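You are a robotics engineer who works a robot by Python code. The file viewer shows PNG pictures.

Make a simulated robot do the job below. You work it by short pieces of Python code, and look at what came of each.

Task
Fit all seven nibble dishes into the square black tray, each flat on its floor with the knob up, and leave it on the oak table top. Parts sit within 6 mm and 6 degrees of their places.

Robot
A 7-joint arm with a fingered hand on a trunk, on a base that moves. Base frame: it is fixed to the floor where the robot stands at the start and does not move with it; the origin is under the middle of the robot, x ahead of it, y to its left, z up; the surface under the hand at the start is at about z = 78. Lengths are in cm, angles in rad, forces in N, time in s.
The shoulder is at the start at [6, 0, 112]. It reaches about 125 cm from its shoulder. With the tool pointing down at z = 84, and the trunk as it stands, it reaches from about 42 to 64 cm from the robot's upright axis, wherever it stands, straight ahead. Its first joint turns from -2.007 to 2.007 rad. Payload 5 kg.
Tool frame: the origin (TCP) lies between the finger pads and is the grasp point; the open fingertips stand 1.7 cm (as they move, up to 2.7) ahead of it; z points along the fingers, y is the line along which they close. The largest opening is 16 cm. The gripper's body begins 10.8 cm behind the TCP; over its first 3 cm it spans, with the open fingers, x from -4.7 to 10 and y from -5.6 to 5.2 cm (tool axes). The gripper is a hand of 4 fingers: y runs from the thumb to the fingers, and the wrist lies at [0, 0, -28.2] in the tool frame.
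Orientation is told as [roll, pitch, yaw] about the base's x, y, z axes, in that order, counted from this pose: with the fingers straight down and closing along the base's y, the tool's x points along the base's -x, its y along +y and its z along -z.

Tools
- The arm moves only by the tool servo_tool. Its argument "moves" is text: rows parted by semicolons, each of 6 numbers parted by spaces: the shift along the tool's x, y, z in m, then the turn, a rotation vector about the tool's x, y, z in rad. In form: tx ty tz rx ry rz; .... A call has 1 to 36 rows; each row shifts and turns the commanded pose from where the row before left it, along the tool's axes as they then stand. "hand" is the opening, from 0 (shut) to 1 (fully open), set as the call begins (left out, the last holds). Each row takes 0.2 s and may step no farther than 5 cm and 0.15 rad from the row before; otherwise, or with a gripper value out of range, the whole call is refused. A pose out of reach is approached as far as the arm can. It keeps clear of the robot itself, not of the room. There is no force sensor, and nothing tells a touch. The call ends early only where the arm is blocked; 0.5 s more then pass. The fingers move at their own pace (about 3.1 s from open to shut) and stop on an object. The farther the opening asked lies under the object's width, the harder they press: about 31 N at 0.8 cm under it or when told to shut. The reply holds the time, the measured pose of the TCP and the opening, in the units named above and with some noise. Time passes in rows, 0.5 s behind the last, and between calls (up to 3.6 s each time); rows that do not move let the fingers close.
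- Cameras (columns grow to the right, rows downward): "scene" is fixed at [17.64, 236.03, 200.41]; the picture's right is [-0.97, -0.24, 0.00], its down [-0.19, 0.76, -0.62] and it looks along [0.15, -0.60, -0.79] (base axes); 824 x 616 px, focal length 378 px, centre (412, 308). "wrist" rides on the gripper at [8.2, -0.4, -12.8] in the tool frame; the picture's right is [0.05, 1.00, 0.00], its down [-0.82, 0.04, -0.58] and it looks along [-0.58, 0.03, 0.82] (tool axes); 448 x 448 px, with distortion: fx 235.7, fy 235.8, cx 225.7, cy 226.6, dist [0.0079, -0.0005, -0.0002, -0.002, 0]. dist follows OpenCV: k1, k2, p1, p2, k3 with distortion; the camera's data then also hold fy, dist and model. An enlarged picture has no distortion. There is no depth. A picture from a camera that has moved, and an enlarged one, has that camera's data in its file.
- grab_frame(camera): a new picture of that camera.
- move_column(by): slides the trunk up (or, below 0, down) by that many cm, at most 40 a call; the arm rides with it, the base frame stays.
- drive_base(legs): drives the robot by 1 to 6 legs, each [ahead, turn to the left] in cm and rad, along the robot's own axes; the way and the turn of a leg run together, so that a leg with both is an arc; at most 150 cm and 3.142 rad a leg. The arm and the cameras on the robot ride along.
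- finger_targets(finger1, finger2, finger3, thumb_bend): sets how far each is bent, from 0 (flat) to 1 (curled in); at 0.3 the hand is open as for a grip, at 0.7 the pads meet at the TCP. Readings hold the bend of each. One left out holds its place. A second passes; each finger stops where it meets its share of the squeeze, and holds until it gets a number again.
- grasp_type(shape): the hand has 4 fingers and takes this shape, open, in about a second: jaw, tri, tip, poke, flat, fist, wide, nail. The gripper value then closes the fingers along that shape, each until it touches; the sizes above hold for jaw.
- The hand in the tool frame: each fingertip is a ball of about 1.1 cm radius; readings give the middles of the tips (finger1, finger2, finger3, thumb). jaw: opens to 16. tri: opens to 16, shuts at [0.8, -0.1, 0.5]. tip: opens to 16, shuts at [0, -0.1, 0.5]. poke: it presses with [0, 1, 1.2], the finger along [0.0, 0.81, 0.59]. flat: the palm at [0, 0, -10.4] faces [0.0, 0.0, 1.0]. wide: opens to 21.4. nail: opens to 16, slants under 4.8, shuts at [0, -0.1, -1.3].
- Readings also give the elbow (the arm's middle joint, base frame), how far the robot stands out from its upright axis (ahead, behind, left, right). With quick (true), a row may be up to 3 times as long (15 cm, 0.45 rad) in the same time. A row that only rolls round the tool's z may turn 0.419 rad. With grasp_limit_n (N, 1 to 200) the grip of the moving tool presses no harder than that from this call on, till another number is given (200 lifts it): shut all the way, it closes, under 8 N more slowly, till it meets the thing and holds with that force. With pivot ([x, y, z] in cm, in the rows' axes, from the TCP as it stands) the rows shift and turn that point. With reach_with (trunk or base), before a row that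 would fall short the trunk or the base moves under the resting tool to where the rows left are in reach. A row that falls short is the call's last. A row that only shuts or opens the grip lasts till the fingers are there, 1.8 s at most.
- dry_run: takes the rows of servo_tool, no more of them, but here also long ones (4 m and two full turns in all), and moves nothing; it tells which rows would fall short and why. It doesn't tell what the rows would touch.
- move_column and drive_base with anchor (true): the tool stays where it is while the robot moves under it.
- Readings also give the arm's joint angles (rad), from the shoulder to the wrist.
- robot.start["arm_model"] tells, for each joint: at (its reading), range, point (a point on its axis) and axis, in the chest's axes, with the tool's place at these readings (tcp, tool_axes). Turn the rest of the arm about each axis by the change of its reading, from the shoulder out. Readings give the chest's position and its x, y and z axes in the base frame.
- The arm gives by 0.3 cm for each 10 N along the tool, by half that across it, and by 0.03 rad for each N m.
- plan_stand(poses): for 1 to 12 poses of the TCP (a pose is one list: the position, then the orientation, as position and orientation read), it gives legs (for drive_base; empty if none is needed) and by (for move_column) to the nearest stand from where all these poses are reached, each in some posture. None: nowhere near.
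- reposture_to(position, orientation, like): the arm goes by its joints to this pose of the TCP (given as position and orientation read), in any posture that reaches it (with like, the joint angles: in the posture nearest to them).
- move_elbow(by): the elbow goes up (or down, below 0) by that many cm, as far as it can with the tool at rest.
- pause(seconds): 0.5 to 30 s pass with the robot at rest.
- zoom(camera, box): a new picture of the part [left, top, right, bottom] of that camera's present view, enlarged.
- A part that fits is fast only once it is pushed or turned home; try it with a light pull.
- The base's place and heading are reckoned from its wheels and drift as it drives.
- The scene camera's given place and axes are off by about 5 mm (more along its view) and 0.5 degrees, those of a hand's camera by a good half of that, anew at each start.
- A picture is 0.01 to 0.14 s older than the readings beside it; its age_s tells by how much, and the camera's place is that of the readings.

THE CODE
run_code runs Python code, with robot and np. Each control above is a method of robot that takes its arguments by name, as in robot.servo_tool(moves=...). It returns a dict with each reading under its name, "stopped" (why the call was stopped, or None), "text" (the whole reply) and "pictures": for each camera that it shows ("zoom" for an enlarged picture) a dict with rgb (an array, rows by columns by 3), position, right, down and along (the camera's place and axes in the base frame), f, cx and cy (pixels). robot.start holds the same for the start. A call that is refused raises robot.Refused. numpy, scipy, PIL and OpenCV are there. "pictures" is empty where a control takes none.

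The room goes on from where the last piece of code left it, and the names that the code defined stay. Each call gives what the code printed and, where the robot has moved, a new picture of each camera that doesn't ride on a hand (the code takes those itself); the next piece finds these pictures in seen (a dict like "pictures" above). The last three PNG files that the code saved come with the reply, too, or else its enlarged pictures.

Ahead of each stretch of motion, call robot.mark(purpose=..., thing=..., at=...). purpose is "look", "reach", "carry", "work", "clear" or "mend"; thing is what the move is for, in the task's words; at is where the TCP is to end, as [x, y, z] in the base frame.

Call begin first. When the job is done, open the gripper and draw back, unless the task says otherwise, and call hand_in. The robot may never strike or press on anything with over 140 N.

Request:
begin()

```text
The code runs in /workdir/runs/start0.
time_s: 0.0
position: [66.01, -12.6, 104.0]
orientation: [0.0, 0.0, 0.0]
width: 15.97
shape: jaw
bend: [0.3, 0.3, 0.3, 0.3]
fingertips: [[3.02, 9.03, 0.72], [0.02, 9.04, 0.62], [-3.04, 9.0, 0.67], [-0.02, -9.25, 0.42]]
joint angles: [0.283, 0.375, 0.093, 1.852, -0.042, 0.916, -1.742]
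elbow: [27.47, -5.78, 156.89]
trunk travel left (down, up): [-47.5, 51.5]
robot x, y, heading: [0.11, -0.01, -0.004]
stands out: [72.1, 31.0, 35.0, 35.0]
chest position: [-0.01, -0.05, 112.02]
chest axes: [[1.0, 0.0, -0.0001], [0.0, 1.0, 0.0], [0.0001, 0.0, 1.0]]
at 0 s; pictures: scene
```

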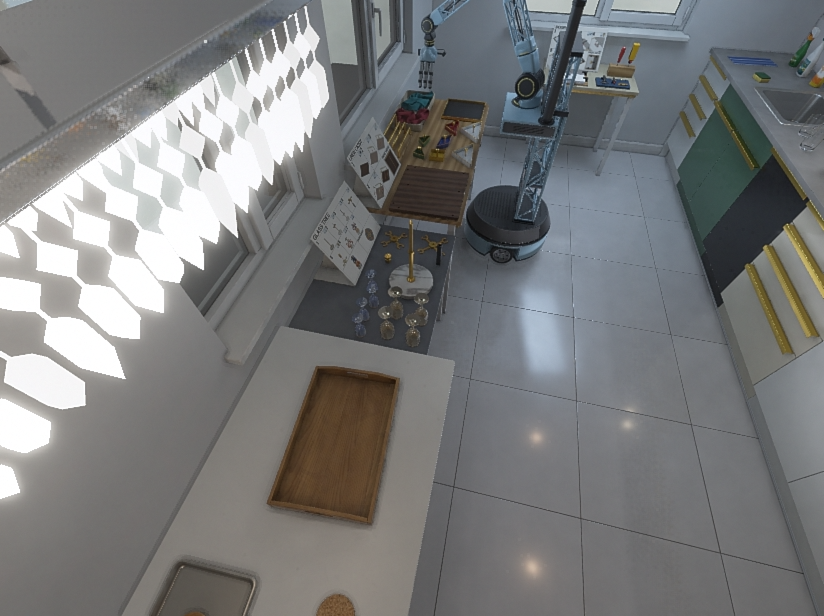

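```python
from PIL import Image
import json
print({k:v for k,v in robot.start.items() if k!='pictures'})
def save(p,name,scale=1):
    im=Image.fromarray(p['rgb'])
    if scale!=1: im=im.resize((int(im.width*scale),int(im.height*scale)),Image.LANCZOS)
    im.save(name)
z=robot.zoom(camera='scene',box=[340,80,520,230])
pz=z['pictures']['zoom']; save(pz,'z0.png'); print({k:v for k,v in pz.items() if k!='rgb'},pz['rgb'].shape)
w=robot.grab_frame(camera='wrist'); pw=w['pictures']['wrist']; save(pw,'w0.png',2);print({k:v for k,v in pw.items() if k!='rgb'})
z=robot.zoom(camera='scene',box=[400,90,500,180])
pz2=z['pictures']['zoom']; save(pz2,'z1.png')
```

```text
{'stopped': None, 'text': 'time_s: 0.0\nposition: [66.01, -12.6, 104.0]\norientation: [0.0, 0.0, 0.0]\nwidth: 15.97\nshape: jaw\nbend: [0.3, 0.3, 0.3, 0.3]\nfingertips: [[3.02, 9.03, 0.72], [0.02, 9.04, 0.62], [-3.04, 9.0, 0.67], [-0.02, -9.25, 0.42]]\njoint angles: [0.283, 0.375, 0.093, 1.852, -0.042, 0.916, -1.742]\nelbow: [27.47, -5.78, 156.89]\ntrunk travel left (down, up): [-47.5, 51.5]\nrobot x, y, heading: [0.11, -0.01, -0.004]\nstands out: [72.1, 31.0, 35.0, 35.0]\nchest position: [-0.01, -0.05, 112.02]\nchest axes: [[1.0, 0.0, -0.0001], [0.0, 1.0, 0.0], [0.0001, 0.0, 1.0]]', 'time_s': 0.0, 'position': [66.01, -12.6, 104.0], 'orientation': [0.0, 0.0, 0.0], 'width': 15.97, 'shape': 'jaw', 'bend': [0.3, 0.3, 0.3, 0.3], 'fingertips': [[3.02, 9.03, 0.72], [0.02, 9.04, 0.62], [-3.04, 9.0, 0.67], [-0.02, -9.25, 0.42]], 'joint angles': [0.283, 0.375, 0.093, 1.852, -0.042, 0.916, -1.742], 'elbow': [27.47, -5.78, 156.89], 'trunk travel left (down, up)': [-47.5, 51.5], 'robot x, y, heading': [0.11, -0.01, -0.004], 'stands out': [72.1, 31.0, 35.0, 35.0], 'chest position': [-0.01, -0.05, 112.02], 'chest axes': [[1.0, 0.0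, -0.0001], [0.0, 1.0, 0.0], [0.0001, 0.0, 1.0]], 'arm_model': {'at': [0.28309, 0.37577, 0.09233, 1.85127, -0.04241, 0.91647, -1.74201], 'range': [[-1.95477, 1.95477], [-0.31416, 2.70526], [-2.56563, 2.56563], [0.03491, 2.56563], [-2.86234, 2.86234], [-2.00713, 2.00713], [-3.00197, 3.00197]], 'point': [[5.99, 0.0, -9.99], [5.99, 0.0, 0.01], [11.27, -1.54, 13.94], [27.53, -5.86, 44.87], [41.62, -8.48, 39.32], [66.12, -12.71, 20.25], [66.12, -12.71, 13.25]], 'axis': [[0.0001, 0.0, -1.0], [0.2794, 0.9602, 0.0], [0.3523, -0.1025, 0.9303], [0.1958, 0.9801, 0.0339], [0.7819, -0.1352, -0.6086], [0.1705, 0.9854, 0.0002], [0.0001, 0.0002, -1.0]], 'slides': [False, False, False, False, False, False, False], 'tcp': [66.12, -12.71, -7.93], 'tool_axes': [[-1.0, 0.0002, -0.0001], [0.0002, 1.0, 0.0002], [0.0001, 0.0002, -1.0]]}}
{'position': array([ 17.64, 236.03, 200.41]), 'right': array([-0.9718, -0.236 ,  0.    ]), 'down': array([-0.1857,  0.7649, -0.6167]), 'along': array([ 0.1455, -0.5993, -0.7872]), 'f': 1550.8, 'cx': 338.1, 'cy': 936.3, 'age_s': 0.039} (616, 824, 3)
{'position': array([ 57.92, -13.16, 116.82]), 'right': array([-5.140e-02,  9.987e-01,  8.000e-04]), 'down': array([0.8157, 0.0415, 0.5771]), 'along': array([ 0.5763,  0.0303, -0.8166]), 'f': 235.7, 'cx': 225.7, 'cy': 226.6, 'fy': 235.8, 'dist': array([ 0.0079, -0.0005, -0.0002, -0.002 ,  0.    ]), 'model': 'radial', 'age_s': 0.043}
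at 0 s; pictures: z0.png, w0.png, z1.png
```

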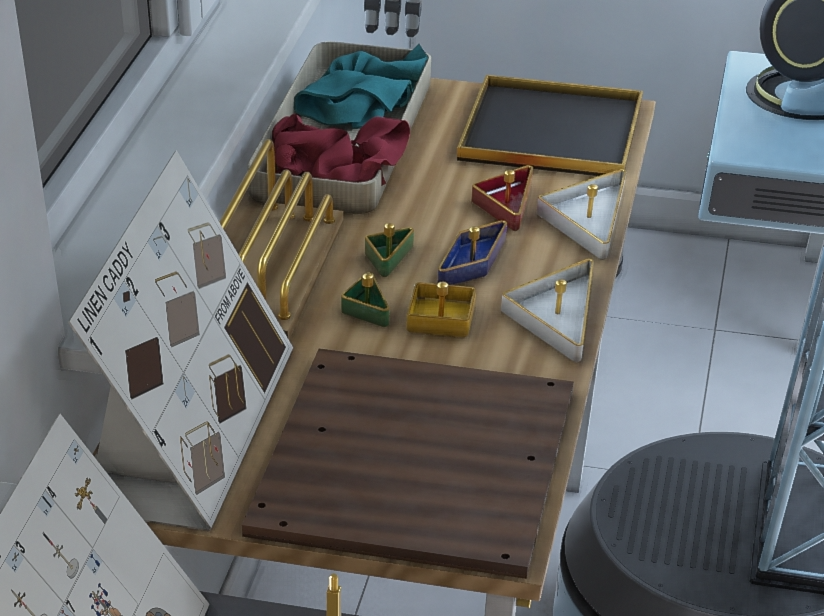

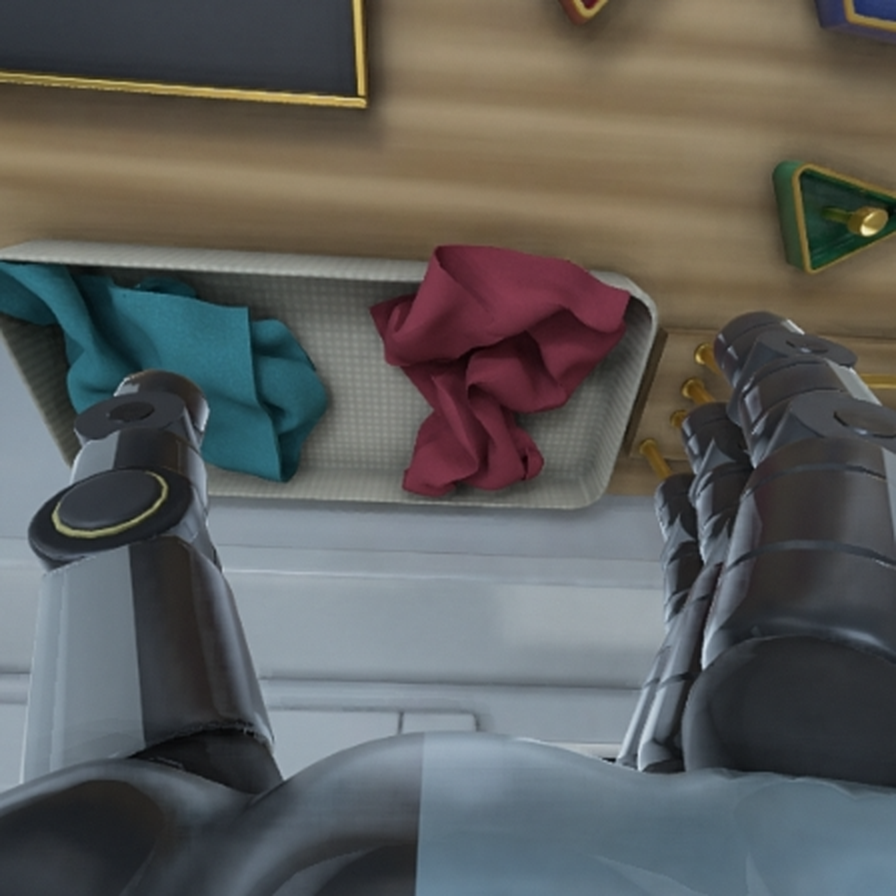

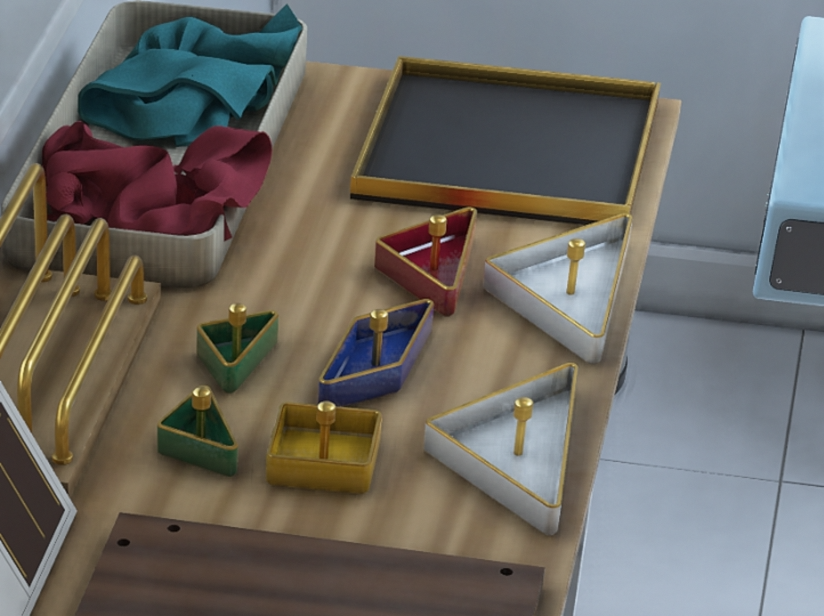

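```python
def zoomp(cam,box):
    return robot.zoom(camera=cam,box=box)['pictures']['zoom']
def ray(p,u,v):
    if 'dist' in p and p.get('dist') is not None:
        import cv2
        K=np.array([[p['f'],0,p['cx']],[0,p.get('fy',p['f']),p['cy']],[0,0,1]])
        x,y=cv2.undistortPoints(np.array([[[u,v]]],float),K,np.array(p['dist'],float))[0,0]
    else:
        x=(u-p['cx'])/p['f']; y=(v-p['cy'])/p['f']
    d=np.array(p['along'])+x*np.array(p['right'])+y*np.array(p['down'])
    return d/np.linalg.norm(d)
def hit(p,u,v,z):
    d=ray(p,u,v); o=np.array(p['position']); return o+d*(z-o[2])/d[2]
def proj(p,P):
    P=np.atleast_2d(np.array(P,float))-np.array(p['position'])
    x=P@np.array(p['right']); y=P@np.array(p['down']); z=P@np.array(p['along'])
    x=x/z;y=y/z
    if 'dist' in p and p.get('dist') is not None:
        k1,k2,p1,p2,k3=p['dist']; r2=x*x+y*y; rr=1+k1*r2+k2*r2*r2+k3*r2**3
        x,y=x*rr+2*p1*x*y+p2*(r2+2*x*x), y*rr+p1*(r2+2*y*y)+2*p2*x*y
    return np.stack([p['f']*x+p['cx'],p.get('fy',p['f'])*y+p['cy']],1)
za=zoomp('scene',[436,92,496,137]); zb=zoomp('scene',[410,120,480,172]);
save(za,'za.png',1.5); save(zb,'zb.png',1.5)
for p in (za,zb): print({k:v for k,v in p.items() if k!='rgb'})
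for n,uv in dict(t1=(400,58),t2=(660,83),t3=(629,207),t4=(352,178)).items(): print(n,hit(pz2,*uv,80.5))
for n,uv in dict(red=(437,225),W1=(576,249),W2=(524,409),blue=(378,320),g1=(237,314),g2=(202,397),yel=(326,412)).items(): print(n,hit(pz2,*uv,84))
```

```text
{'position': array([ 17.64, 236.03, 200.41]), 'right': array([-0.9718, -0.236 ,  0.    ]), 'down': array([-0.1857,  0.7649, -0.6167]), 'along': array([ 0.1455, -0.5993, -0.7872]), 'f': 5169.3, 'cx': -327.2, 'cy': 2956.8, 'age_s': 0.039}
{'position': array([ 17.64, 236.03, 200.41]), 'right': array([-0.9718, -0.236 ,  0.    ]), 'down': array([-0.1857,  0.7649, -0.6167]), 'along': array([ 0.1455, -0.5993, -0.7872]), 'f': 4445.2, 'cx': 23.5, 'cy': 2215.0, 'age_s': 0.039}
t1 [ 59.47322319 -45.91534719  80.5       ]
t2 [ 32.44943578 -46.53116999  80.5       ]
t3 [ 32.22300171 -19.27187398  80.5       ]
t4 [ 59.33065526 -18.77113081  80.5       ]
red [48.69373722 -4.13645841 84.        ]
W1 [35.52069251 -2.65934189 84.        ]
W2 [36.00327333 26.04389475 84.        ]
blue [50.82943562 14.27418054 84.        ]
g1 [63.21680075 16.19982672 84.        ]
g2 [63.09343532 30.62270531 84.        ]
yel [52.29876195 30.49784452 84.        ]
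at 0 s; pictures: za.png, zb.png
```

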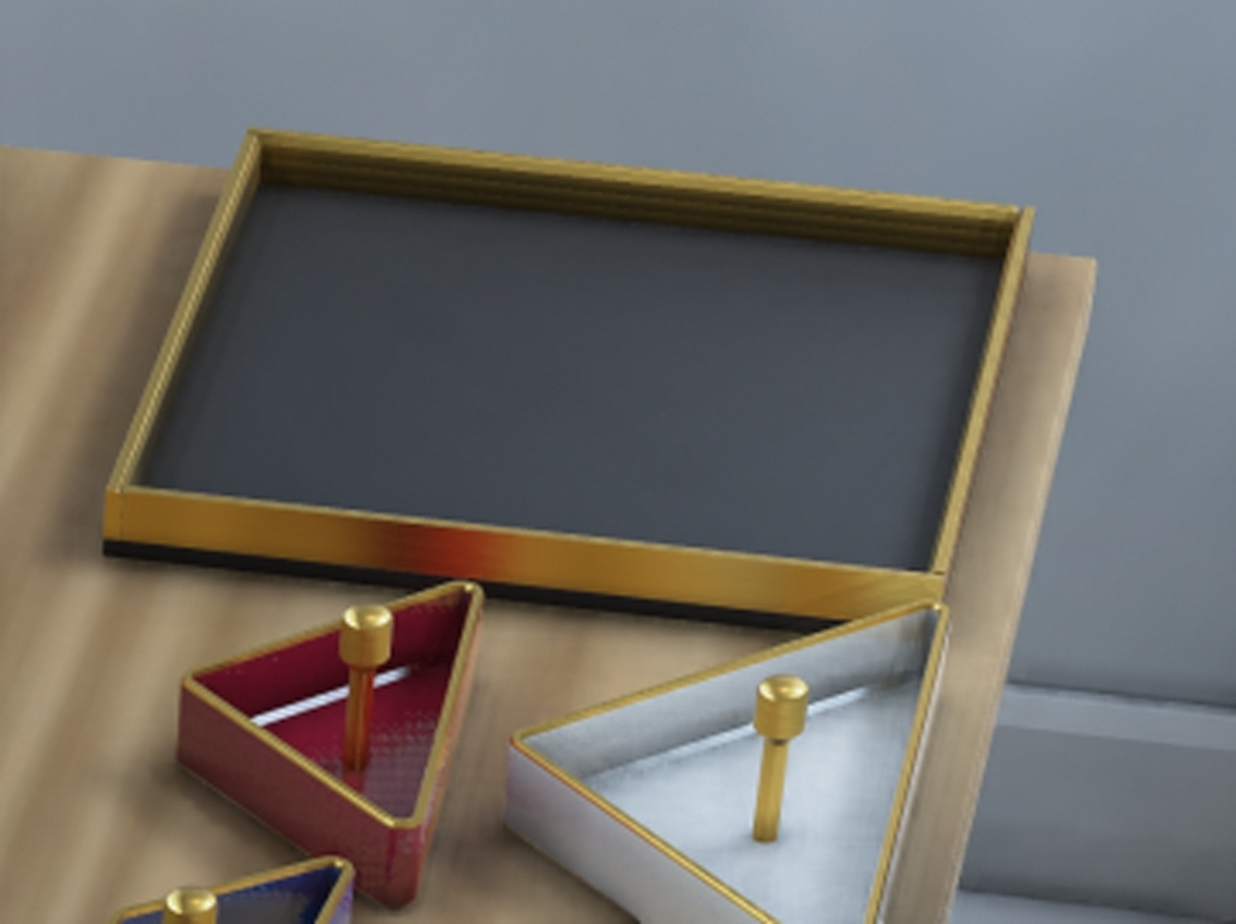

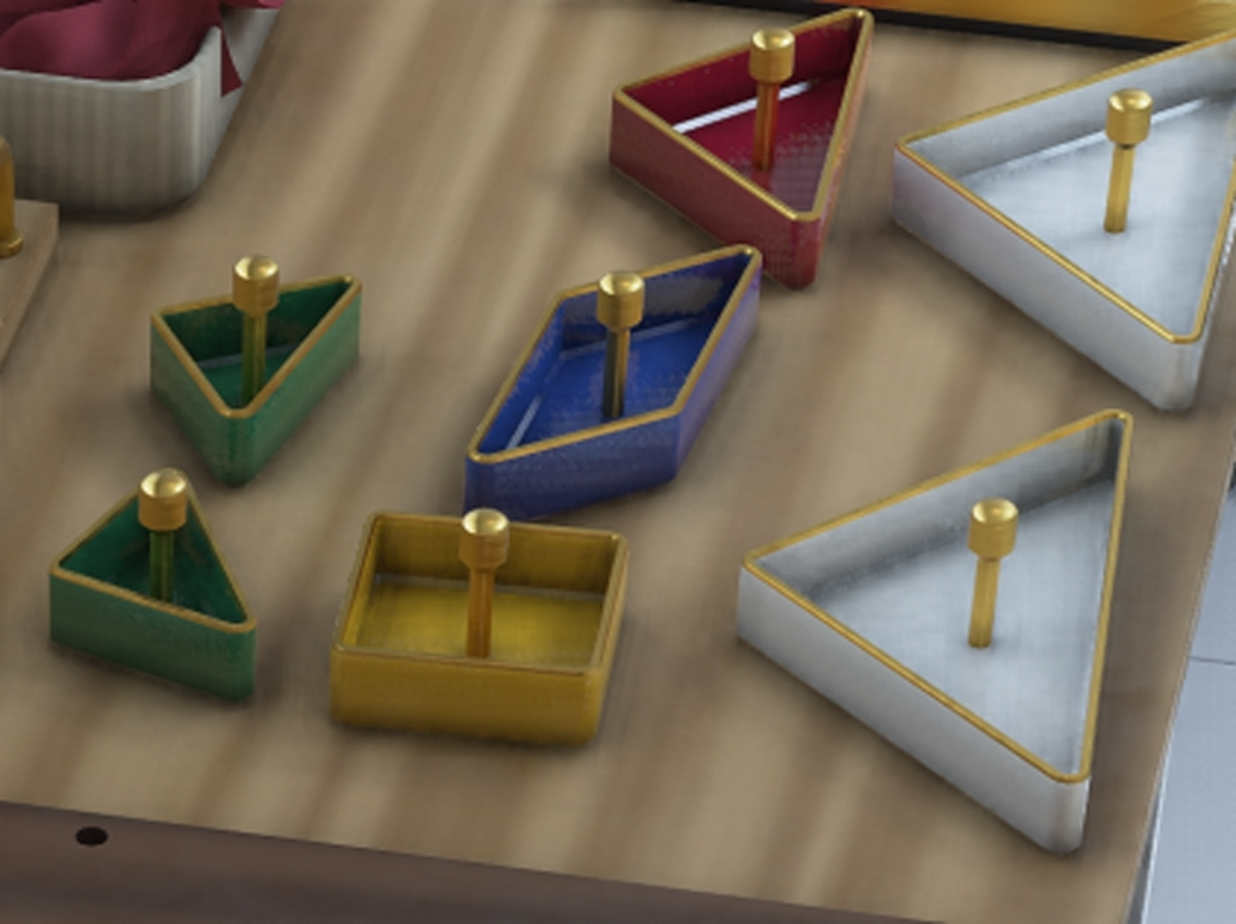

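```python
from scipy.spatial.transform import Rotation as Rot
from scipy.optimize import least_squares
np.set_printoptions(precision=3,suppress=True,linewidth=150)
def S(p,u,v,z,s=1.5): return hit(p,(u+.5)/s-.5,(v+.5)/s-.5,z)
def height(p,bot,top,z0=78,s=1.5):
    B=S(p,*bot,z0,s)
    f=lambda h: (proj(p,B+[0,0,h[0]])[0]+.5)*s-.5-np.array(top)
    r=least_squares(f,[3]); return B,r.x,r.fun
print('yel wall',height(zb,(338,722),(338,650)))
print('W2 wall',height(zb,(740,636),(742,566)))
print('tray',height(za,(104,554),(107,488)))
print('W2 knob',height(zb,(980,641),(994,510),78.4))
print('W1 knob',height(zb,(1116,228),(1130,100),78.4))
print('red knob',height(zb,(764,168),(772,40),78.4))
print('knob dia',48/1.5/zb['f']*np.dot(np.array([36,26,84])-zb['position'],zb['along']))
for n,pts in dict(W2=[(741,562),(1128,410),(1078,785)],red=[(612,93),(868,7),(808,222)],blue=[(466,464),(556,294),(756,243),(680,413)],yel=[(334,652),(372,511),(629,535),(600,673)],g1=[(152,313),(358,275),(232,419)],g2=[(50,572),(180,470),(254,633)]).items():
    P=np.array([S(zb,*q,81.3) for q in pts]); print(n,P[:,:2].tolist(),np.linalg.norm(P-np.roll(P,1,0),axis=1))
P=np.array([S(za,*q,81) for q in [(250,128),(1034,207),(944,577),(107,488)]]);print(P,np.linalg.norm(P-np.roll(P,1,0),axis=1))
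AM=robot.start['arm_model']
def fk(q,chest=(0,0,112),full=False):
    R=np.eye(3);t=np.zeros(3);pts=[]
    for i in range(7):
        a=np.array(AM['axis'][i]);a/=np.linalg.norm(a);p=np.array(AM['point'][i])
        pts.append(R@p+t+chest)
        Ri=Rot.from_rotvec(a*(q[i]-AM['at'][i])).as_matrix()
        t=t+R@(p-Ri@p);R=R@Ri
    P=R@np.array(AM['tcp'])+t+chest; A=R@np.array(AM['tool_axes']).T
    return (P,A,pts) if full else (P,A)
R0=np.diag([-1.,1,-1])
def Rori(o): return Rot.from_euler('xyz',o).as_matrix()@R0
for P in [(35.5,-2.7,84),(36,26,84),(63,30,84),(55,-42,84),(37,-23,84),(37,-42,84)]:
    print(P,robot.plan_stand(poses=[[*P,0,0,0]])['text'])
```

```text
yel wall (array([56.568, 32.628, 78.   ]), array([2.61]), array([3.224, 0.125]))
W2 wall (array([44.373, 24.15 , 78.   ]), array([2.538]), array([4.712, 0.42 ]))
tray (array([ 59.58 , -19.867,  78.   ]), array([2.162]), array([1.542, 0.092]))
W2 knob (array([36.316, 23.231, 78.4  ]), array([4.697]), array([2.177, 0.26 ]))
W1 knob (array([35.714, -5.706, 78.4  ]), array([4.696]), array([3.176, 0.413]))
red knob (array([48.963, -7.04 , 78.4  ]), array([4.719]), array([3.653, 0.318]))
knob dia 1.585028784306668
W2 [[44.416417515375684, 25.299658615387273], [33.142693796793935, 12.416501071373261], [31.488951097576958, 36.110150752007]] [16.852 17.119 23.751]
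red [[54.56351932187358, -5.418761969391511], [46.52006385175892, -14.106744647256193], [46.028649470160886, 2.2090969372727045]] [11.447 11.84  16.323]
blue [[54.6339946850069, 21.302386279706838], [53.812063057473594, 9.315041798811535], [47.57716121557465, 4.120696696023288], [48.126689556918905, 16.260902839496993]] [ 8.232 12.015  8.115 12.153]
yel [[56.53073471493277, 33.9998134926922], [57.128743012154104, 25.0431150336604], [48.38480936061029, 24.500599099313547], [47.745179857152124, 33.184395746151665]] [8.823 8.977 8.761 8.707]
g1 [[67.34649731638088, 13.955469898074], [60.86471394374847, 9.664738090505892], [63.05113749387069, 20.29574719370831]] [ 7.658  7.773 10.854]
g2 [[66.82249420193929, 31.3896235804348], [64.04344128811326, 23.99055219855225], [59.354046649667545, 33.48465318403882]] [ 7.757  7.904 10.589]
[[ 59.496 -45.098  81.   ]
 [ 32.39  -45.436  81.   ]
 [ 32.088 -18.437  81.   ]
 [ 59.31  -18.03   81.   ]] [27.068 27.108 27.001 27.226]
(35.5, -2.7, 84) legs: [[-7.5, 0.0]]
by: 0.0
(36, 26, 84) legs: []
by: 0.0
(63, 30, 84) legs: []
by: 0.0
(55, -42, 84) legs: []
by: 0.0
(37, -23, 84) legs: []
by: 0.0
(37, -42, 84) legs: []
by: 0.0
at 0 s; pictures: scene
```

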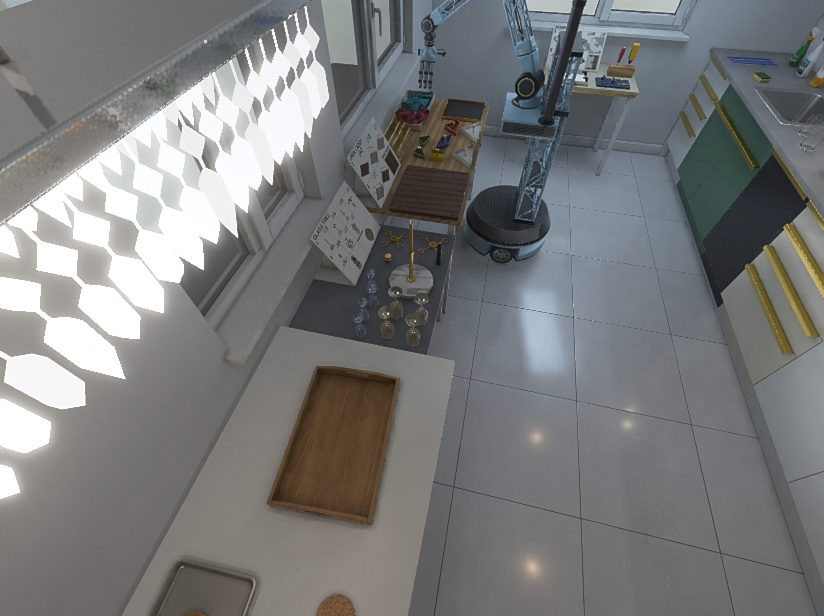

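```python
lo=np.array(AM['range'])[:,0];hi=np.array(AM['range'])[:,1]
def ik(P,yaw,cz,q0=None):
    Rt=Rori([0,0,yaw])
    if q0 is None:
        ph=np.arctan2(P[1],P[0]-6); q0=np.array([-ph,0.4,0,2.0,0,0.8,np.clip(-1.571+ph-yaw,-2.9,2.9)])
    def f(q):
        p,A=fk(q,(0,0,cz)); return np.r_[p-P,30*Rot.from_matrix(A@Rt.T).as_rotvec(),0.3*q[2]]
    r=least_squares(f,np.clip(q0,lo+1e-3,hi-1e-3),bounds=(lo,hi)); return r.x,np.linalg.norm(r.fun[:6])
for cz in (112,122,132,137,142):
    print('chest',cz)
    for P in [(35.7,-5.5,83),(35.7,-5.5,91),(35.7,-5.5,96),(36.3,23.4,83),(36.3,23.4,92),(63,28,83),(55,-42,83),(37,-23,83),(37,-23,92)]:
        q,e=ik(np.array(P),0,cz); print('  ',P,q,round(e,2))
print(robot.plan_stand(poses=[[35.7,-5.5,83,0,0,0],[35.7,-5.5,93,0,0,0],[36.3,23.4,83,0,0,0],[63,28,83,0,0,0],[55,-42,83,0,0,0],[37,-23,92,0,0,0]])['text'])
print(robot.dry_run(moves='0.303 0.071 0.12 0 0 0; 0 0 0.09 0 0 0')['text'])
```

```text
chest 112
   (35.7, -5.5, 83) [ 0.477  0.44   0.319  2.566 -0.502  0.281 -1.26 ] 4.02
   (35.7, -5.5, 91) [ 0.341  0.178  0.167  2.566 -0.063  0.478 -1.689] 3.47
   (35.7, -5.5, 96) [ 0.259  0.026  0.076  2.566 -0.003  0.603 -1.75 ] 2.39
   (36.3, 23.4, 83) [-0.657  0.434  0.     2.508  0.     0.2   -0.914] 0.0
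   (36.3, 23.4, 92) [-0.657  0.209  0.     2.488  0.     0.444 -0.914] 0.0
   (63, 28, 83) [-0.457  0.691 -0.     1.884  0.     0.567 -1.114] 0.0
   (55, -42, 83) [ 0.708  0.703 -0.     1.856 -0.     0.583 -2.279] 0.0
   (37, -23, 83) [ 0.638  0.437  0.     2.501 -0.     0.205 -2.208] 0.0
   (37, -23, 92) [ 0.638  0.214  0.     2.481 -0.     0.447 -2.209] 0.0
chest 122
   (35.7, -5.5, 83) [ 0.052  0.725 -0.134  2.566 -0.824 -0.123 -0.908] 2.71
   (35.7, -5.5, 91) [ 0.468  0.502  0.308  2.566 -0.678  0.236 -1.089] 3.93
   (35.7, -5.5, 96) [ 0.443  0.341  0.282  2.566 -0.272  0.35  -1.484] 3.98
   (36.3, 23.4, 83) [-0.657  0.701 -0.     2.474  0.    -0.033 -0.913] 0.0
   (36.3, 23.4, 92) [-0.657  0.46   0.     2.507  0.     0.174 -0.914] 0.0
   (63, 28, 83) [-0.457  0.858 -0.     1.859  0.     0.425 -1.114] 0.0
   (55, -42, 83) [ 0.708  0.868 -0.     1.83  -0.     0.443 -2.279] 0.0
   (37, -23, 83) [ 0.638  0.701 -0.     2.467  0.005 -0.027 -2.214] 0.0
   (37, -23, 92) [ 0.638  0.463  0.     2.5   -0.001  0.179 -2.208] 0.0
chest 132
   (35.7, -5.5, 83) [ 0.183  1.003 -0.     2.544  0.    -0.405 -1.754] 0.0
   (35.7, -5.5, 91) [ 0.039  0.785 -0.145  2.566 -0.593 -0.187 -1.133] 2.19
   (35.7, -5.5, 96) [ 0.29   0.635  0.113  2.566 -1.285  0.071 -0.481] 3.33
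   (36.3, 23.4, 83) [-0.657  0.958 -0.     2.386  0.    -0.202 -0.913] 0.0
   (36.3, 23.4, 92) [-0.657  0.727 -0.     2.467  0.    -0.053 -0.913] 0.0
   (63, 28, 83) [-0.457  1.037 -0.     1.79  -0.     0.314 -1.114] 0.0
   (55, -42, 83) [ 0.708  1.046 -0.     1.762 -0.     0.334 -2.279] 0.0
   (37, -23, 83) [ 0.638  0.957 -0.     2.38   0.001 -0.195 -2.21 ] 0.0
   (37, -23, 92) [ 0.638  0.728 -0.     2.46   0.003 -0.046 -2.212] 0.0
chest 137
   (35.7, -5.5, 83) [ 0.183  1.132 -0.     2.475  0.    -0.465 -1.754] 0.0
   (35.7, -5.5, 91) [ 0.145  0.921 -0.036  2.566 -0.087 -0.335 -1.655] 0.51
   (35.7, -5.5, 96) [ 0.039  0.785 -0.145  2.566 -0.593 -0.187 -1.133] 2.19
   (36.3, 23.4, 83) [-0.658  1.078 -0.     2.325  0.    -0.261 -0.913] 0.0
   (36.3, 23.4, 92) [-0.657  0.858 -0.     2.427  0.    -0.143 -0.913] 0.0
   (63, 28, 83) [-0.457  1.13  -0.     1.74  -0.     0.272 -1.114] 0.0
   (55, -42, 83) [ 0.708  1.137 -0.     1.712 -0.     0.293 -2.279] 0.0
   (37, -23, 83) [ 0.638  1.077 -0.     2.319  0.001 -0.254 -2.21 ] 0.0
   (37, -23, 92) [ 0.638  0.857 -0.     2.42   0.001 -0.136 -2.21 ] 0.0
chest 142
   (35.7, -5.5, 83) [ 0.183  1.251 -0.     2.396  0.    -0.505 -1.754] 0.0
   (35.7, -5.5, 91) [ 0.183  1.056 -0.     2.518  0.    -0.432 -1.754] 0.0
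   (35.7, -5.5, 96) [ 0.145  0.921 -0.036  2.566 -0.087 -0.335 -1.655] 0.51
   (36.3, 23.4, 83) [-0.658  1.192 -0.     2.254  0.    -0.304 -0.913] 0.0
   (36.3, 23.4, 92) [-0.658  0.983 -0.     2.375  0.    -0.215 -0.913] 0.0
   (63, 28, 83) [-0.457  1.224 -0.     1.679 -0.     0.239 -1.114] 0.0
   (55, -42, 83) [ 0.708  1.231 -0.     1.651 -0.     0.26  -2.279] 0.0
   (37, -23, 83) [ 0.638  1.191 -0.     2.248  0.    -0.297 -2.209] 0.0
   (37, -23, 92) [ 0.638  0.982 -0.     2.368  0.001 -0.208 -2.21 ] 0.0
legs: [[-7.5, 0.0]]
by: 0.0
would fall short: row 1, 2 (row 1: joint 4 at its end (1 is at the shoulder); short by 4.6 cm and 0.0 rad; the last pose is in reach with the trunk moved by -20.0 cm; with reach_with the robot looks for a place from which the rows are in reach)
fingertips at the last pose, as now bent (base frame): [[32.8, 3.4, 82.4], [35.8, 3.4, 82.4], [38.8, 3.4, 82.4], [35.8, -14.8, 82.7]]
at 0 s; pictures: scene
```

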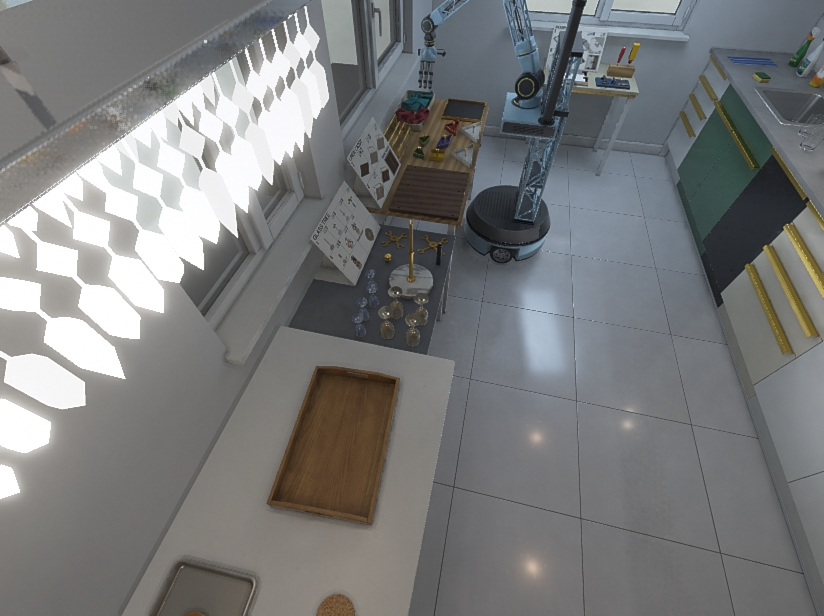

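```python
for P in [(45.7,-5.5,83,0,0,0),(73,28,83,0,0,0),(73,28,92,0,0,0),(66,-42,83,0,0,-0.8),(65,-32,92,0,0,-2.9)]:
    print(P,robot.plan_stand(poses=[list(P)])['text'].replace('\n',' '), ik(np.array(P[:3]),P[5],112))
for i in range(4):
    w=robot.grab_frame(camera='wrist'); print([k for k in w.keys()], w.get('position'), w.get('orientation'), w['pictures']['wrist']['position'],w['pictures']['wrist']['along'])
print(w['text'])
wz0=[zoomp('wrist',b) for b in ([0,0,224,224],[224,0,448,224])]
print({k:v for k,v in wz0[0].items() if k!='rgb'},wz0[0]['rgb'].shape)
full=zoomp('wrist',[0,0,448,448]);print({k:v for k,v in full.items() if k!='rgb'},full['rgb'].shape)
save(wz0[0],'a.png',2);save(wz0[1],'b.png',2)
scene0=[zoomp('scene',b) for b in ([400,85,500,160],[400,110,500,185])]
```

```text
(45.7, -5.5, 83, 0, 0, 0) legs: [] by: 0.0 (array([ 0.138,  0.449,  0.   ,  2.467, -0.   ,  0.226, -1.708]), np.float64(2.8875236172209927e-12))
(73, 28, 83, 0, 0, 0) legs: [] by: 0.0 (array([-0.396,  0.813, -0.   ,  1.616,  0.   ,  0.713, -1.175]), np.float64(5.0283497952631423e-14))
(73, 28, 92, 0, 0, 0) legs: [] by: 0.0 (array([-0.396,  0.696, -0.   ,  1.602,  0.   ,  0.844, -1.175]), np.float64(3.681507961383868e-14))
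(66, -42, 83, 0, 0, -0.8) legs: [] by: 0.0 (array([ 0.611,  0.822, -0.   ,  1.596, -0.   ,  0.724, -1.381]), np.float64(1.465696172113726e-14))
(65, -32, 92, 0, 0, -2.9) legs: [] by: 0.0 (array([ 0.497,  0.61 , -0.   ,  1.768, -0.   ,  0.764,  0.832]), np.float64(4.6589091574906025e-14))
['stopped', 'text', 'taken', 'pictures'] None None [ 57.92 -13.16 116.82] [ 0.576  0.03  -0.817]
['stopped', 'text', 'taken', 'pictures'] None None [ 57.92 -13.16 116.82] [ 0.576  0.03  -0.817]
['stopped', 'text', 'taken', 'pictures'] None None [ 57.92 -13.16 116.82] [ 0.576  0.03  -0.817]
['stopped', 'text', 'taken', 'pictures'] None None [ 57.92 -13.16 116.82] [ 0.576  0.03  -0.817]
taken
{'position': array([ 57.92, -13.16, 116.82]), 'right': array([-0.051,  0.999,  0.001]), 'down': array([0.816, 0.042, 0.577]), 'along': array([ 0.576,  0.03 , -0.817]), 'f': 475.0, 'cx': 449.7, 'cy': 452.9, 'age_s': 0.043} (448, 448, 3)
{'position': array([ 57.92, -13.16, 116.82]), 'right': array([-0.051,  0.999,  0.001]), 'down': array([0.816, 0.042, 0.577]), 'along': array([ 0.576,  0.03 , -0.817]), 'f': 237.3, 'cx': 224.3, 'cy': 226.4, 'age_s': 0.043} (448, 448, 3)
at 0 s; pictures: scene, a.png, b.png
```

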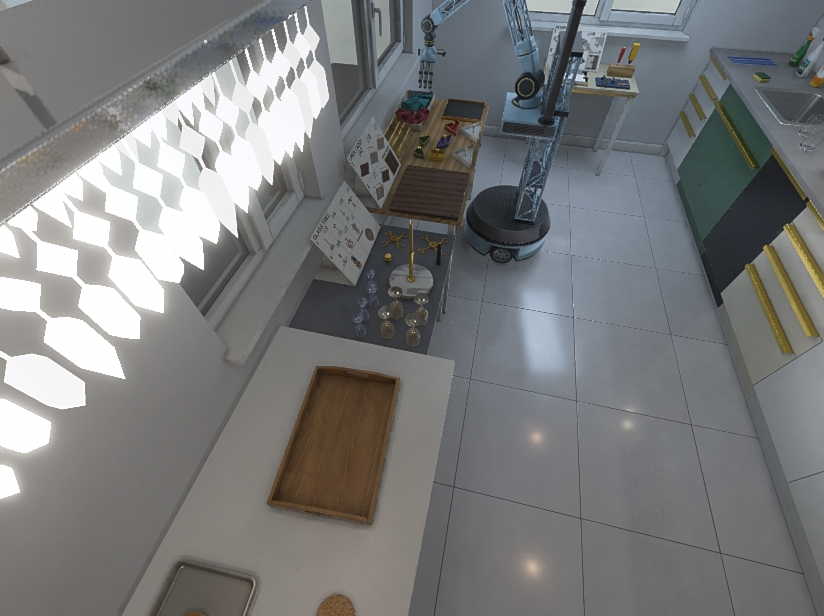

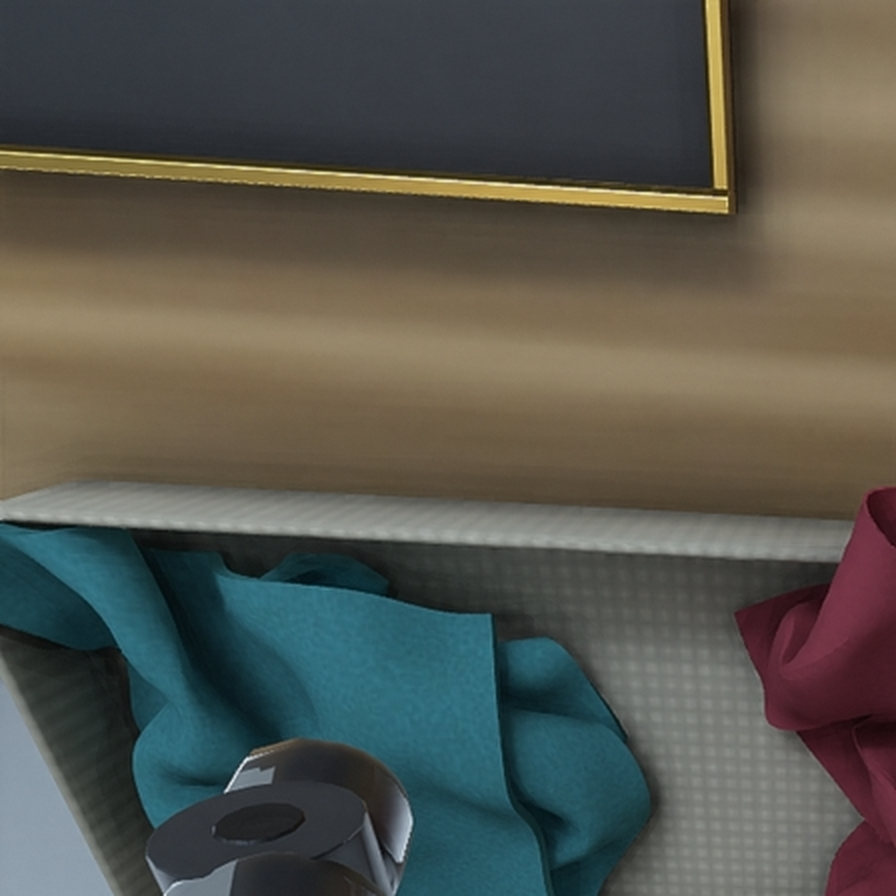

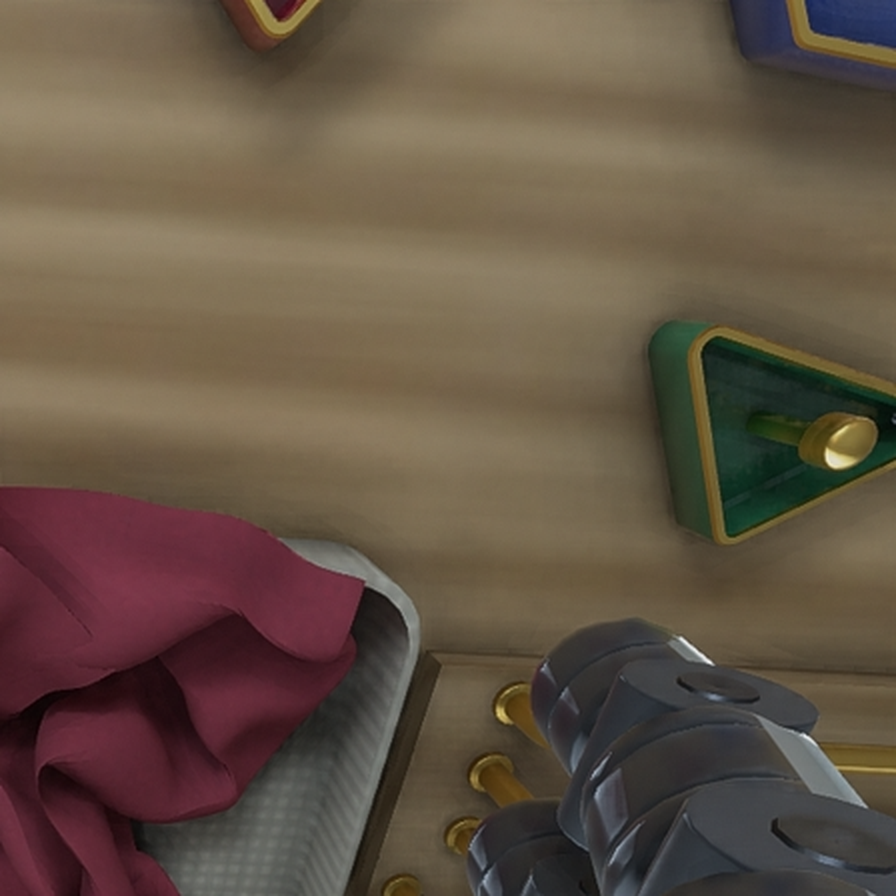

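```python
import cv2
def hires(cam='wrist',n=3,box=None):
    W,H=(448,448) if cam=='wrist' else (824,616)
    if box is None: box=[0,0,W,H]
    l,t,r,b=box; tiles=[]
    w=(r-l)/n;h=(b-t)/n; m=3
    for j in range(n):
        for i in range(n):
            bx=[max(0,l+i*w-m),max(0,t+j*h-m),min(W,l+(i+1)*w+m),min(H,t+(j+1)*h+m)]
            tiles.append(zoomp(cam,[int(round(x)) for x in bx]))
    f=float(np.median([p['f'] for p in tiles]))
    x0=min((0-p['cx'])/p['f'] for p in tiles);x1=max((p['rgb'].shape[1]-1-p['cx'])/p['f'] for p in tiles)
    y0=min((0-p['cy'])/p['f'] for p in tiles);y1=max((p['rgb'].shape[0]-1-p['cy'])/p['f'] for p in tiles)
    Wn=int((x1-x0)*f);Hn=int((y1-y0)*f);cx=-x0*f;cy=-y0*f
    acc=np.zeros((Hn,Wn,3),np.float32);ws=np.zeros((Hn,Wn),np.float32)
    for p in tiles:
        s=f/p['f'];M=np.array([[s,0,cx-s*p['cx']],[0,s,cy-s*p['cy']]])
        hh,ww=p['rgb'].shape[:2]
        wt=np.minimum.outer(np.minimum(np.arange(hh),np.arange(hh)[::-1]),np.minimum(np.arange(ww),np.arange(ww)[::-1])).astype(np.float32)+0.01
        wi=cv2.warpAffine(wt,M,(Wn,Hn));acc+=cv2.warpAffine(p['rgb'].astype(np.float32),M,(Wn,Hn),flags=cv2.INTER_CUBIC,borderMode=cv2.BORDER_REPLICATE)*wi[...,None];ws+=wi
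    out=dict(tiles[0]);out.update(rgb=np.clip(acc/np.maximum(ws,1e-6)[...,None],0,255).astype(np.uint8),f=f,cx=cx,cy=cy)
    return out
V={}
V['start']=hires('wrist',3)
V['scene0']=hires('scene',2,[400,88,504,176])
def brief(r):
    global last
    last=r
    print({k:r.get(k) for k in ('stopped','time_s','position','orientation','width','fingertips','joint angles','robot x, y, heading','chest position')})
robot.mark(purpose='reach',thing='large white nibble dish',at=[56,-12.6,104])
r=robot.drive_base(legs=[[-10,0]]);brief(r)
r=robot.grasp_type(shape='tip');brief(r)
V['back']=hires('wrist',3);save(V['back'],'a.png');print({k:v for k,v in V['back'].items() if k!='rgb'})
save(V['scene0'],'b.png')
```

```text
{'stopped': None, 'time_s': 1.6, 'position': [56.17, -12.82, 103.95], 'orientation': [0.0, 0.0, 0.0], 'width': 15.97, 'fingertips': [[3.02, 9.03, 0.72], [0.02, 9.04, 0.62], [-3.04, 9.0, 0.67], [-0.02, -9.25, 0.42]], 'joint angles': [0.283, 0.375, 0.093, 1.852, -0.042, 0.916, -1.742], 'robot x, y, heading': [-10.17, 0.01, 0.001], 'chest position': [-9.77, -0.15, 111.93]}
{'stopped': None, 'time_s': 2.5, 'position': [56.18, -12.82, 103.98], 'orientation': [0.0, 0.0, 0.0], 'width': 15.97, 'fingertips': [[3.02, 12.13, -1.1], [0.02, 9.04, 0.62], [-2.95, 12.08, -1.16], [0.02, -9.33, 0.41]], 'joint angles': [0.283, 0.375, 0.093, 1.852, -0.042, 0.916, -1.742], 'robot x, y, heading': [-10.13, 0.01, 0.001], 'chest position': [-9.76, -0.15, 111.93]}
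{'position': array([ 48.07, -13.22, 116.71]), 'right': array([-0.052,  0.999, -0.001]), 'down': array([0.815, 0.043, 0.577]), 'along': array([ 0.577,  0.029, -0.817]), 'f': 679.1, 'cx': 650.7, 'cy': 652.557005899705, 'age_s': 0.035}
at 2 s; pictures: scene, a.png, b.png
```

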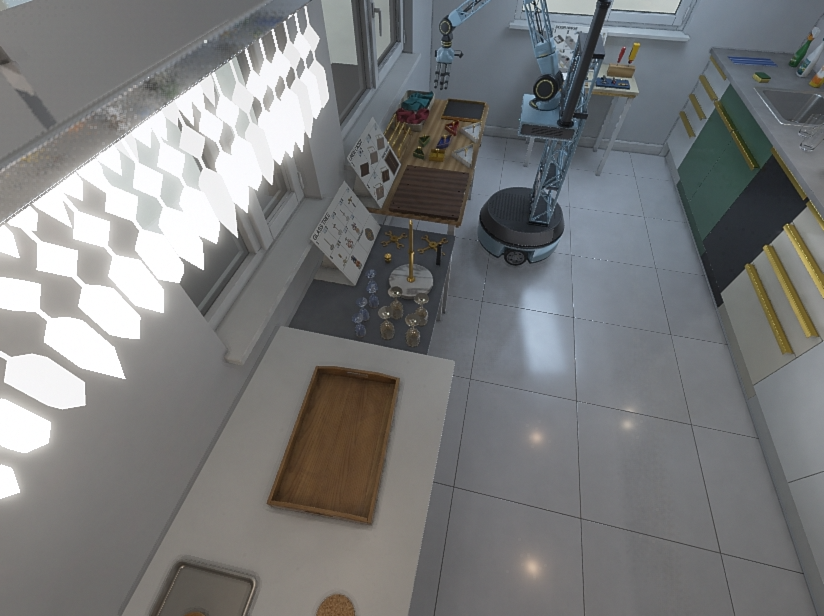

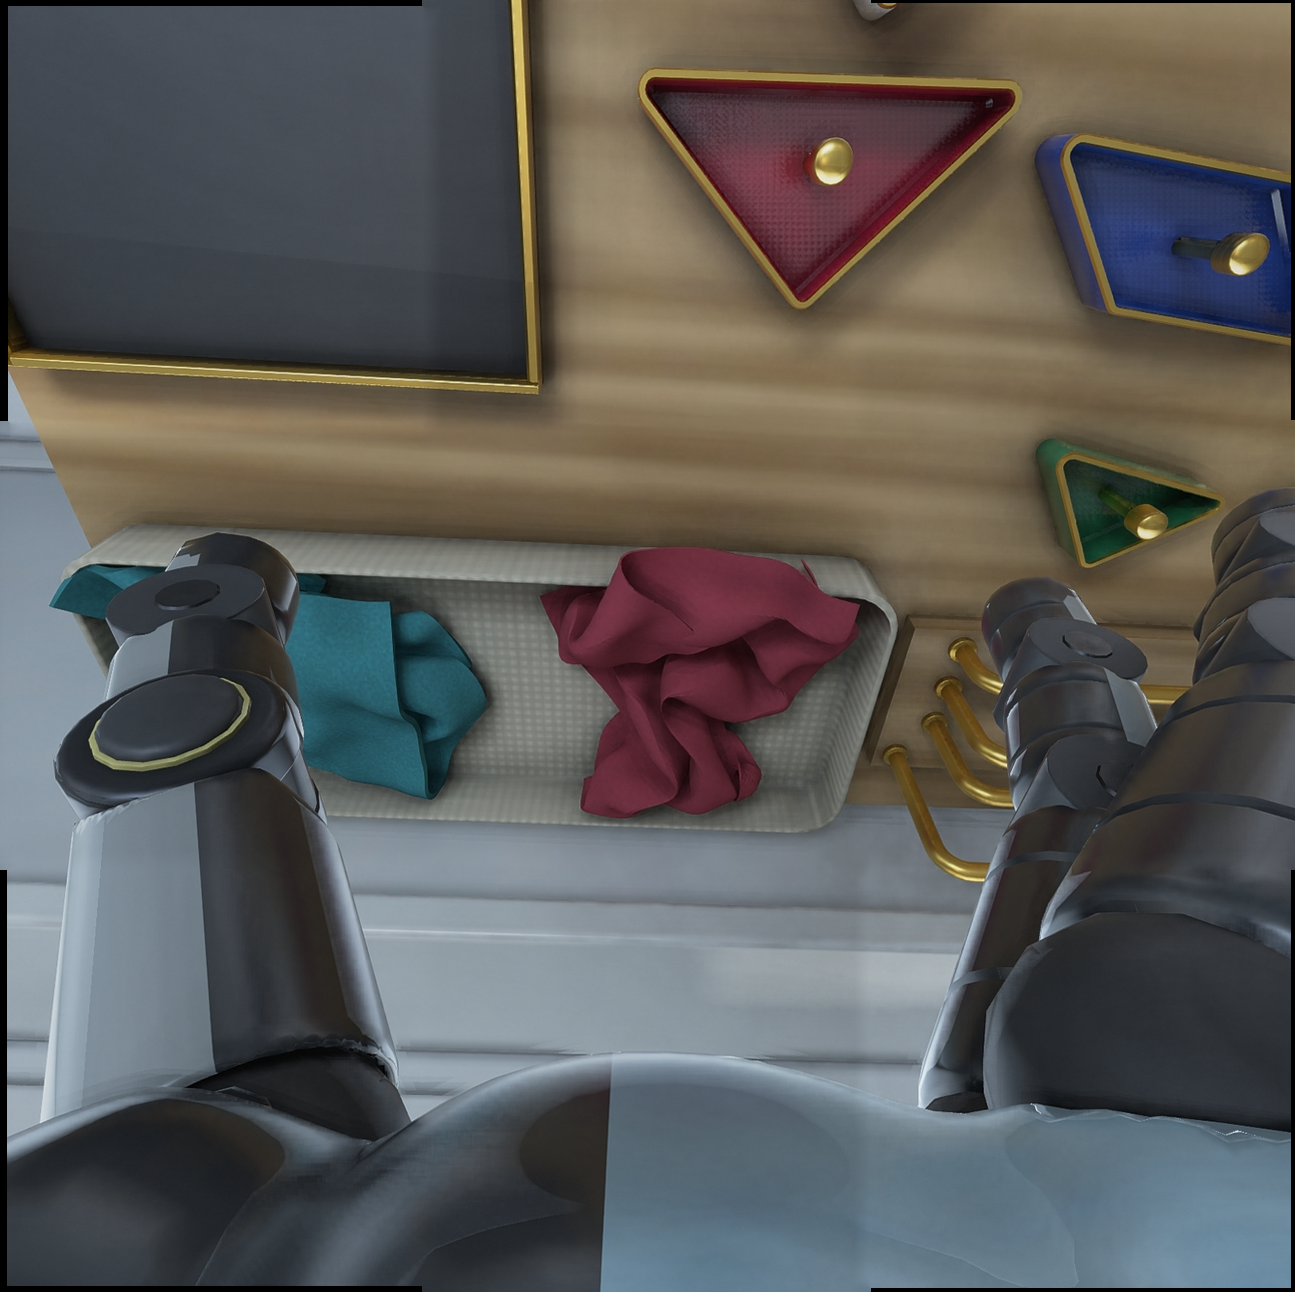

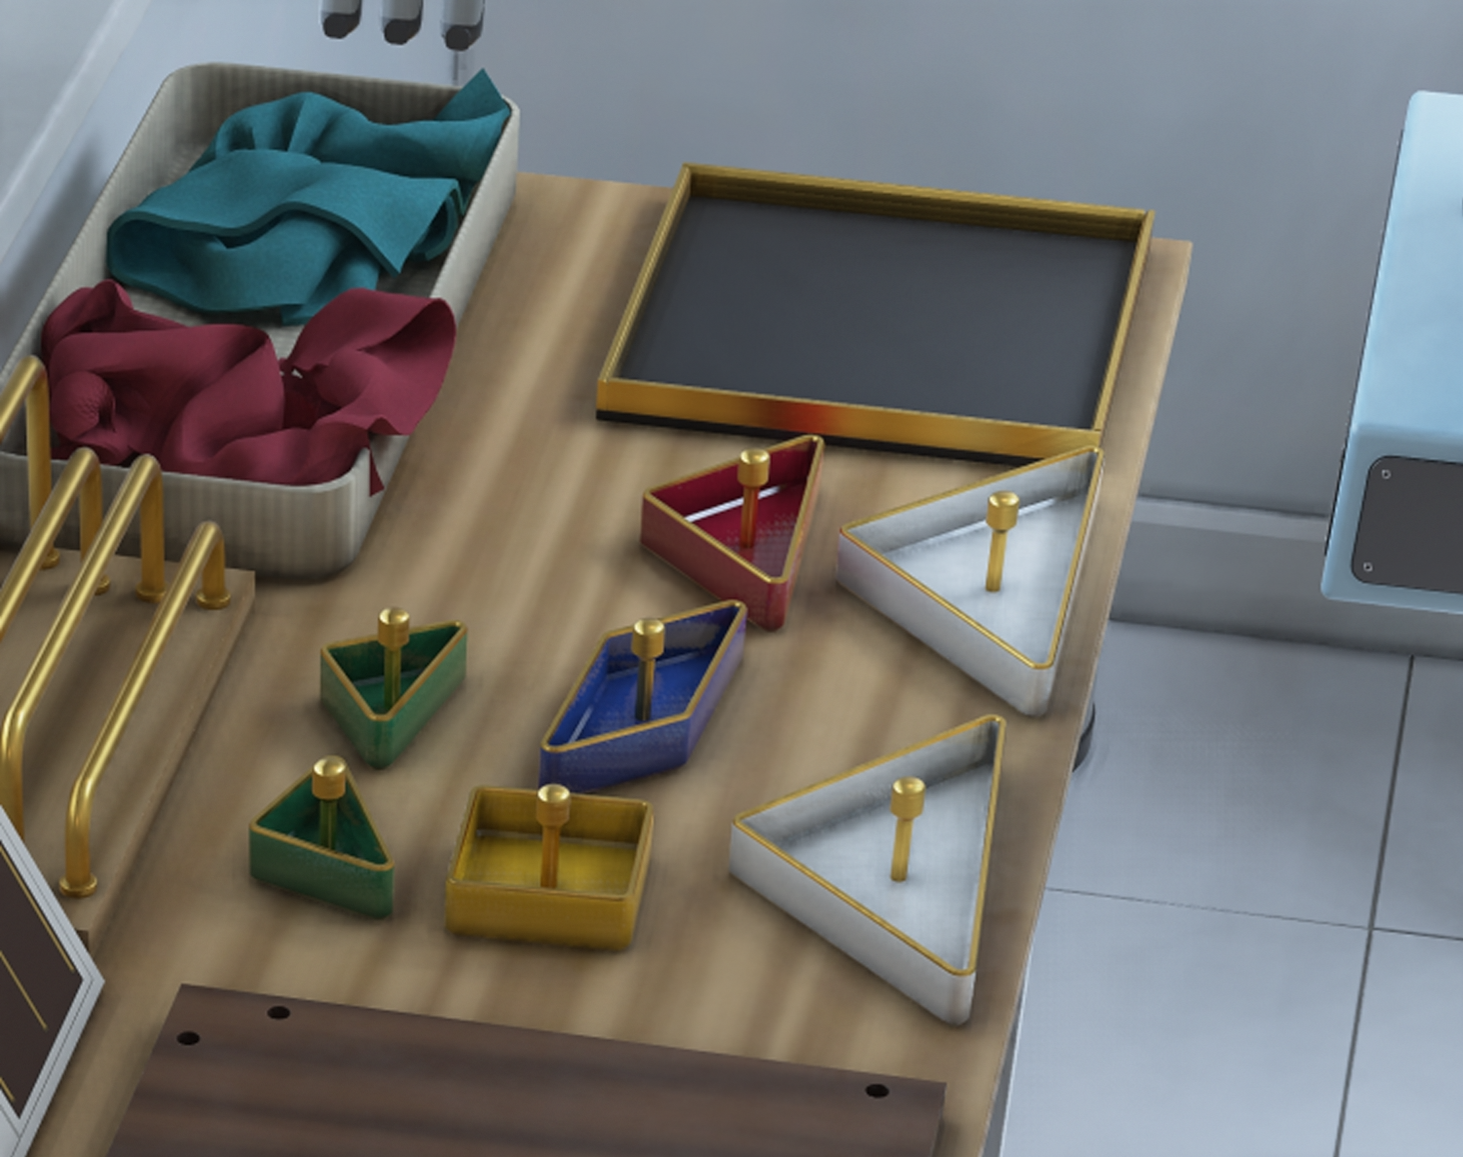

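```python
def tri(obs):
    A=np.zeros((3,3));b=np.zeros(3)
    for p,uv in obs:
        d=ray(p,*uv);M=np.eye(3)-np.outer(d,d);A+=M;b+=M@p['position']
    X=np.linalg.solve(A,b)
    return X,[proj(p,X)[0]-uv for p,uv in obs]
B=V['back'];Sc=V['scene0']
for z in (80.6,):
    print('red',[hit(B,*q,z) for q in [(641,76),(1021,88),(800,309)]])
    print('red s',[hit(Sc,*q,z) for q in [(820,435),(775,584),(641,496)]])
print('tray',hit(B,539,393,80.2),hit(B,10,363,80.2),hit(B,527,0,80.2))
print('tray s',[hit(Sc,*q,80.2) for q in [(600,380),(683,164),(1154,212),(1101,434)]])
print('knob red',hit(B,833,161,83.2),hit(Sc,754,457,83.2),'blue',hit(B,1248,254,83.2),hit(Sc,649,626,83.2),'g1',hit(B,1151,524,83.2),hit(Sc,394,616,83.2))
print('W1',hit(Sc,1002,499,83.2),'W2',hit(Sc,908,786,83.2))
print('g1 tri',tri([(B,(1151,524)),(wz0[1],(851/2,443/2))]))
print('tray tri',tri([(B,(539,393)),(wz0[0],(735/2,213/2))]))
print('red tri',tri([(B,(800,309)),(wz0[1],(277/2,39/2))]))
```

```text
red [array([ 44.894, -13.813,  80.6  ]), array([44.455,  1.765, 80.6  ]), array([53.039, -5.82 , 80.6  ])]
red s [array([ 46.689, -15.447,  80.6  ]), array([46.369,  0.89 , 80.6  ]), array([54.777, -6.602, 80.6  ])]
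tray [ 57.701 -18.546  80.2  ] [ 57.641 -45.235  80.2  ] [ 42.814 -18.384  80.2  ]
tray s [array([ 59.461, -19.635,  80.2  ]), array([ 59.798, -46.83 ,  80.2  ]), array([ 32.477, -47.104,  80.2  ]), array([ 32.121, -19.963,  80.2  ])]
knob red [47.319 -5.991 83.2  ] [49.015 -6.818 83.2  ] blue [49.576 12.363 83.2  ] [51.144 11.604 83.2  ] g1 [61.947 14.166 83.2  ] [63.696 13.637 83.2  ]
W1 [35.844 -5.414 83.2  ] W2 [36.349 23.56  83.2  ]
g1 tri (array([61.949, 14.273, 83.289]), [array([3.   , 0.854]), array([-2.498, -0.416])])
tray tri (array([ 57.633, -18.373,  80.453]), [array([2.575, 0.153]), array([-2.226, -0.272])])
red tri (array([52.982, -5.83 , 81.035]), [array([1.622, 0.178]), array([-1.359, -0.169])])
at 2 s; pictures: none, as the robot has not moved
```

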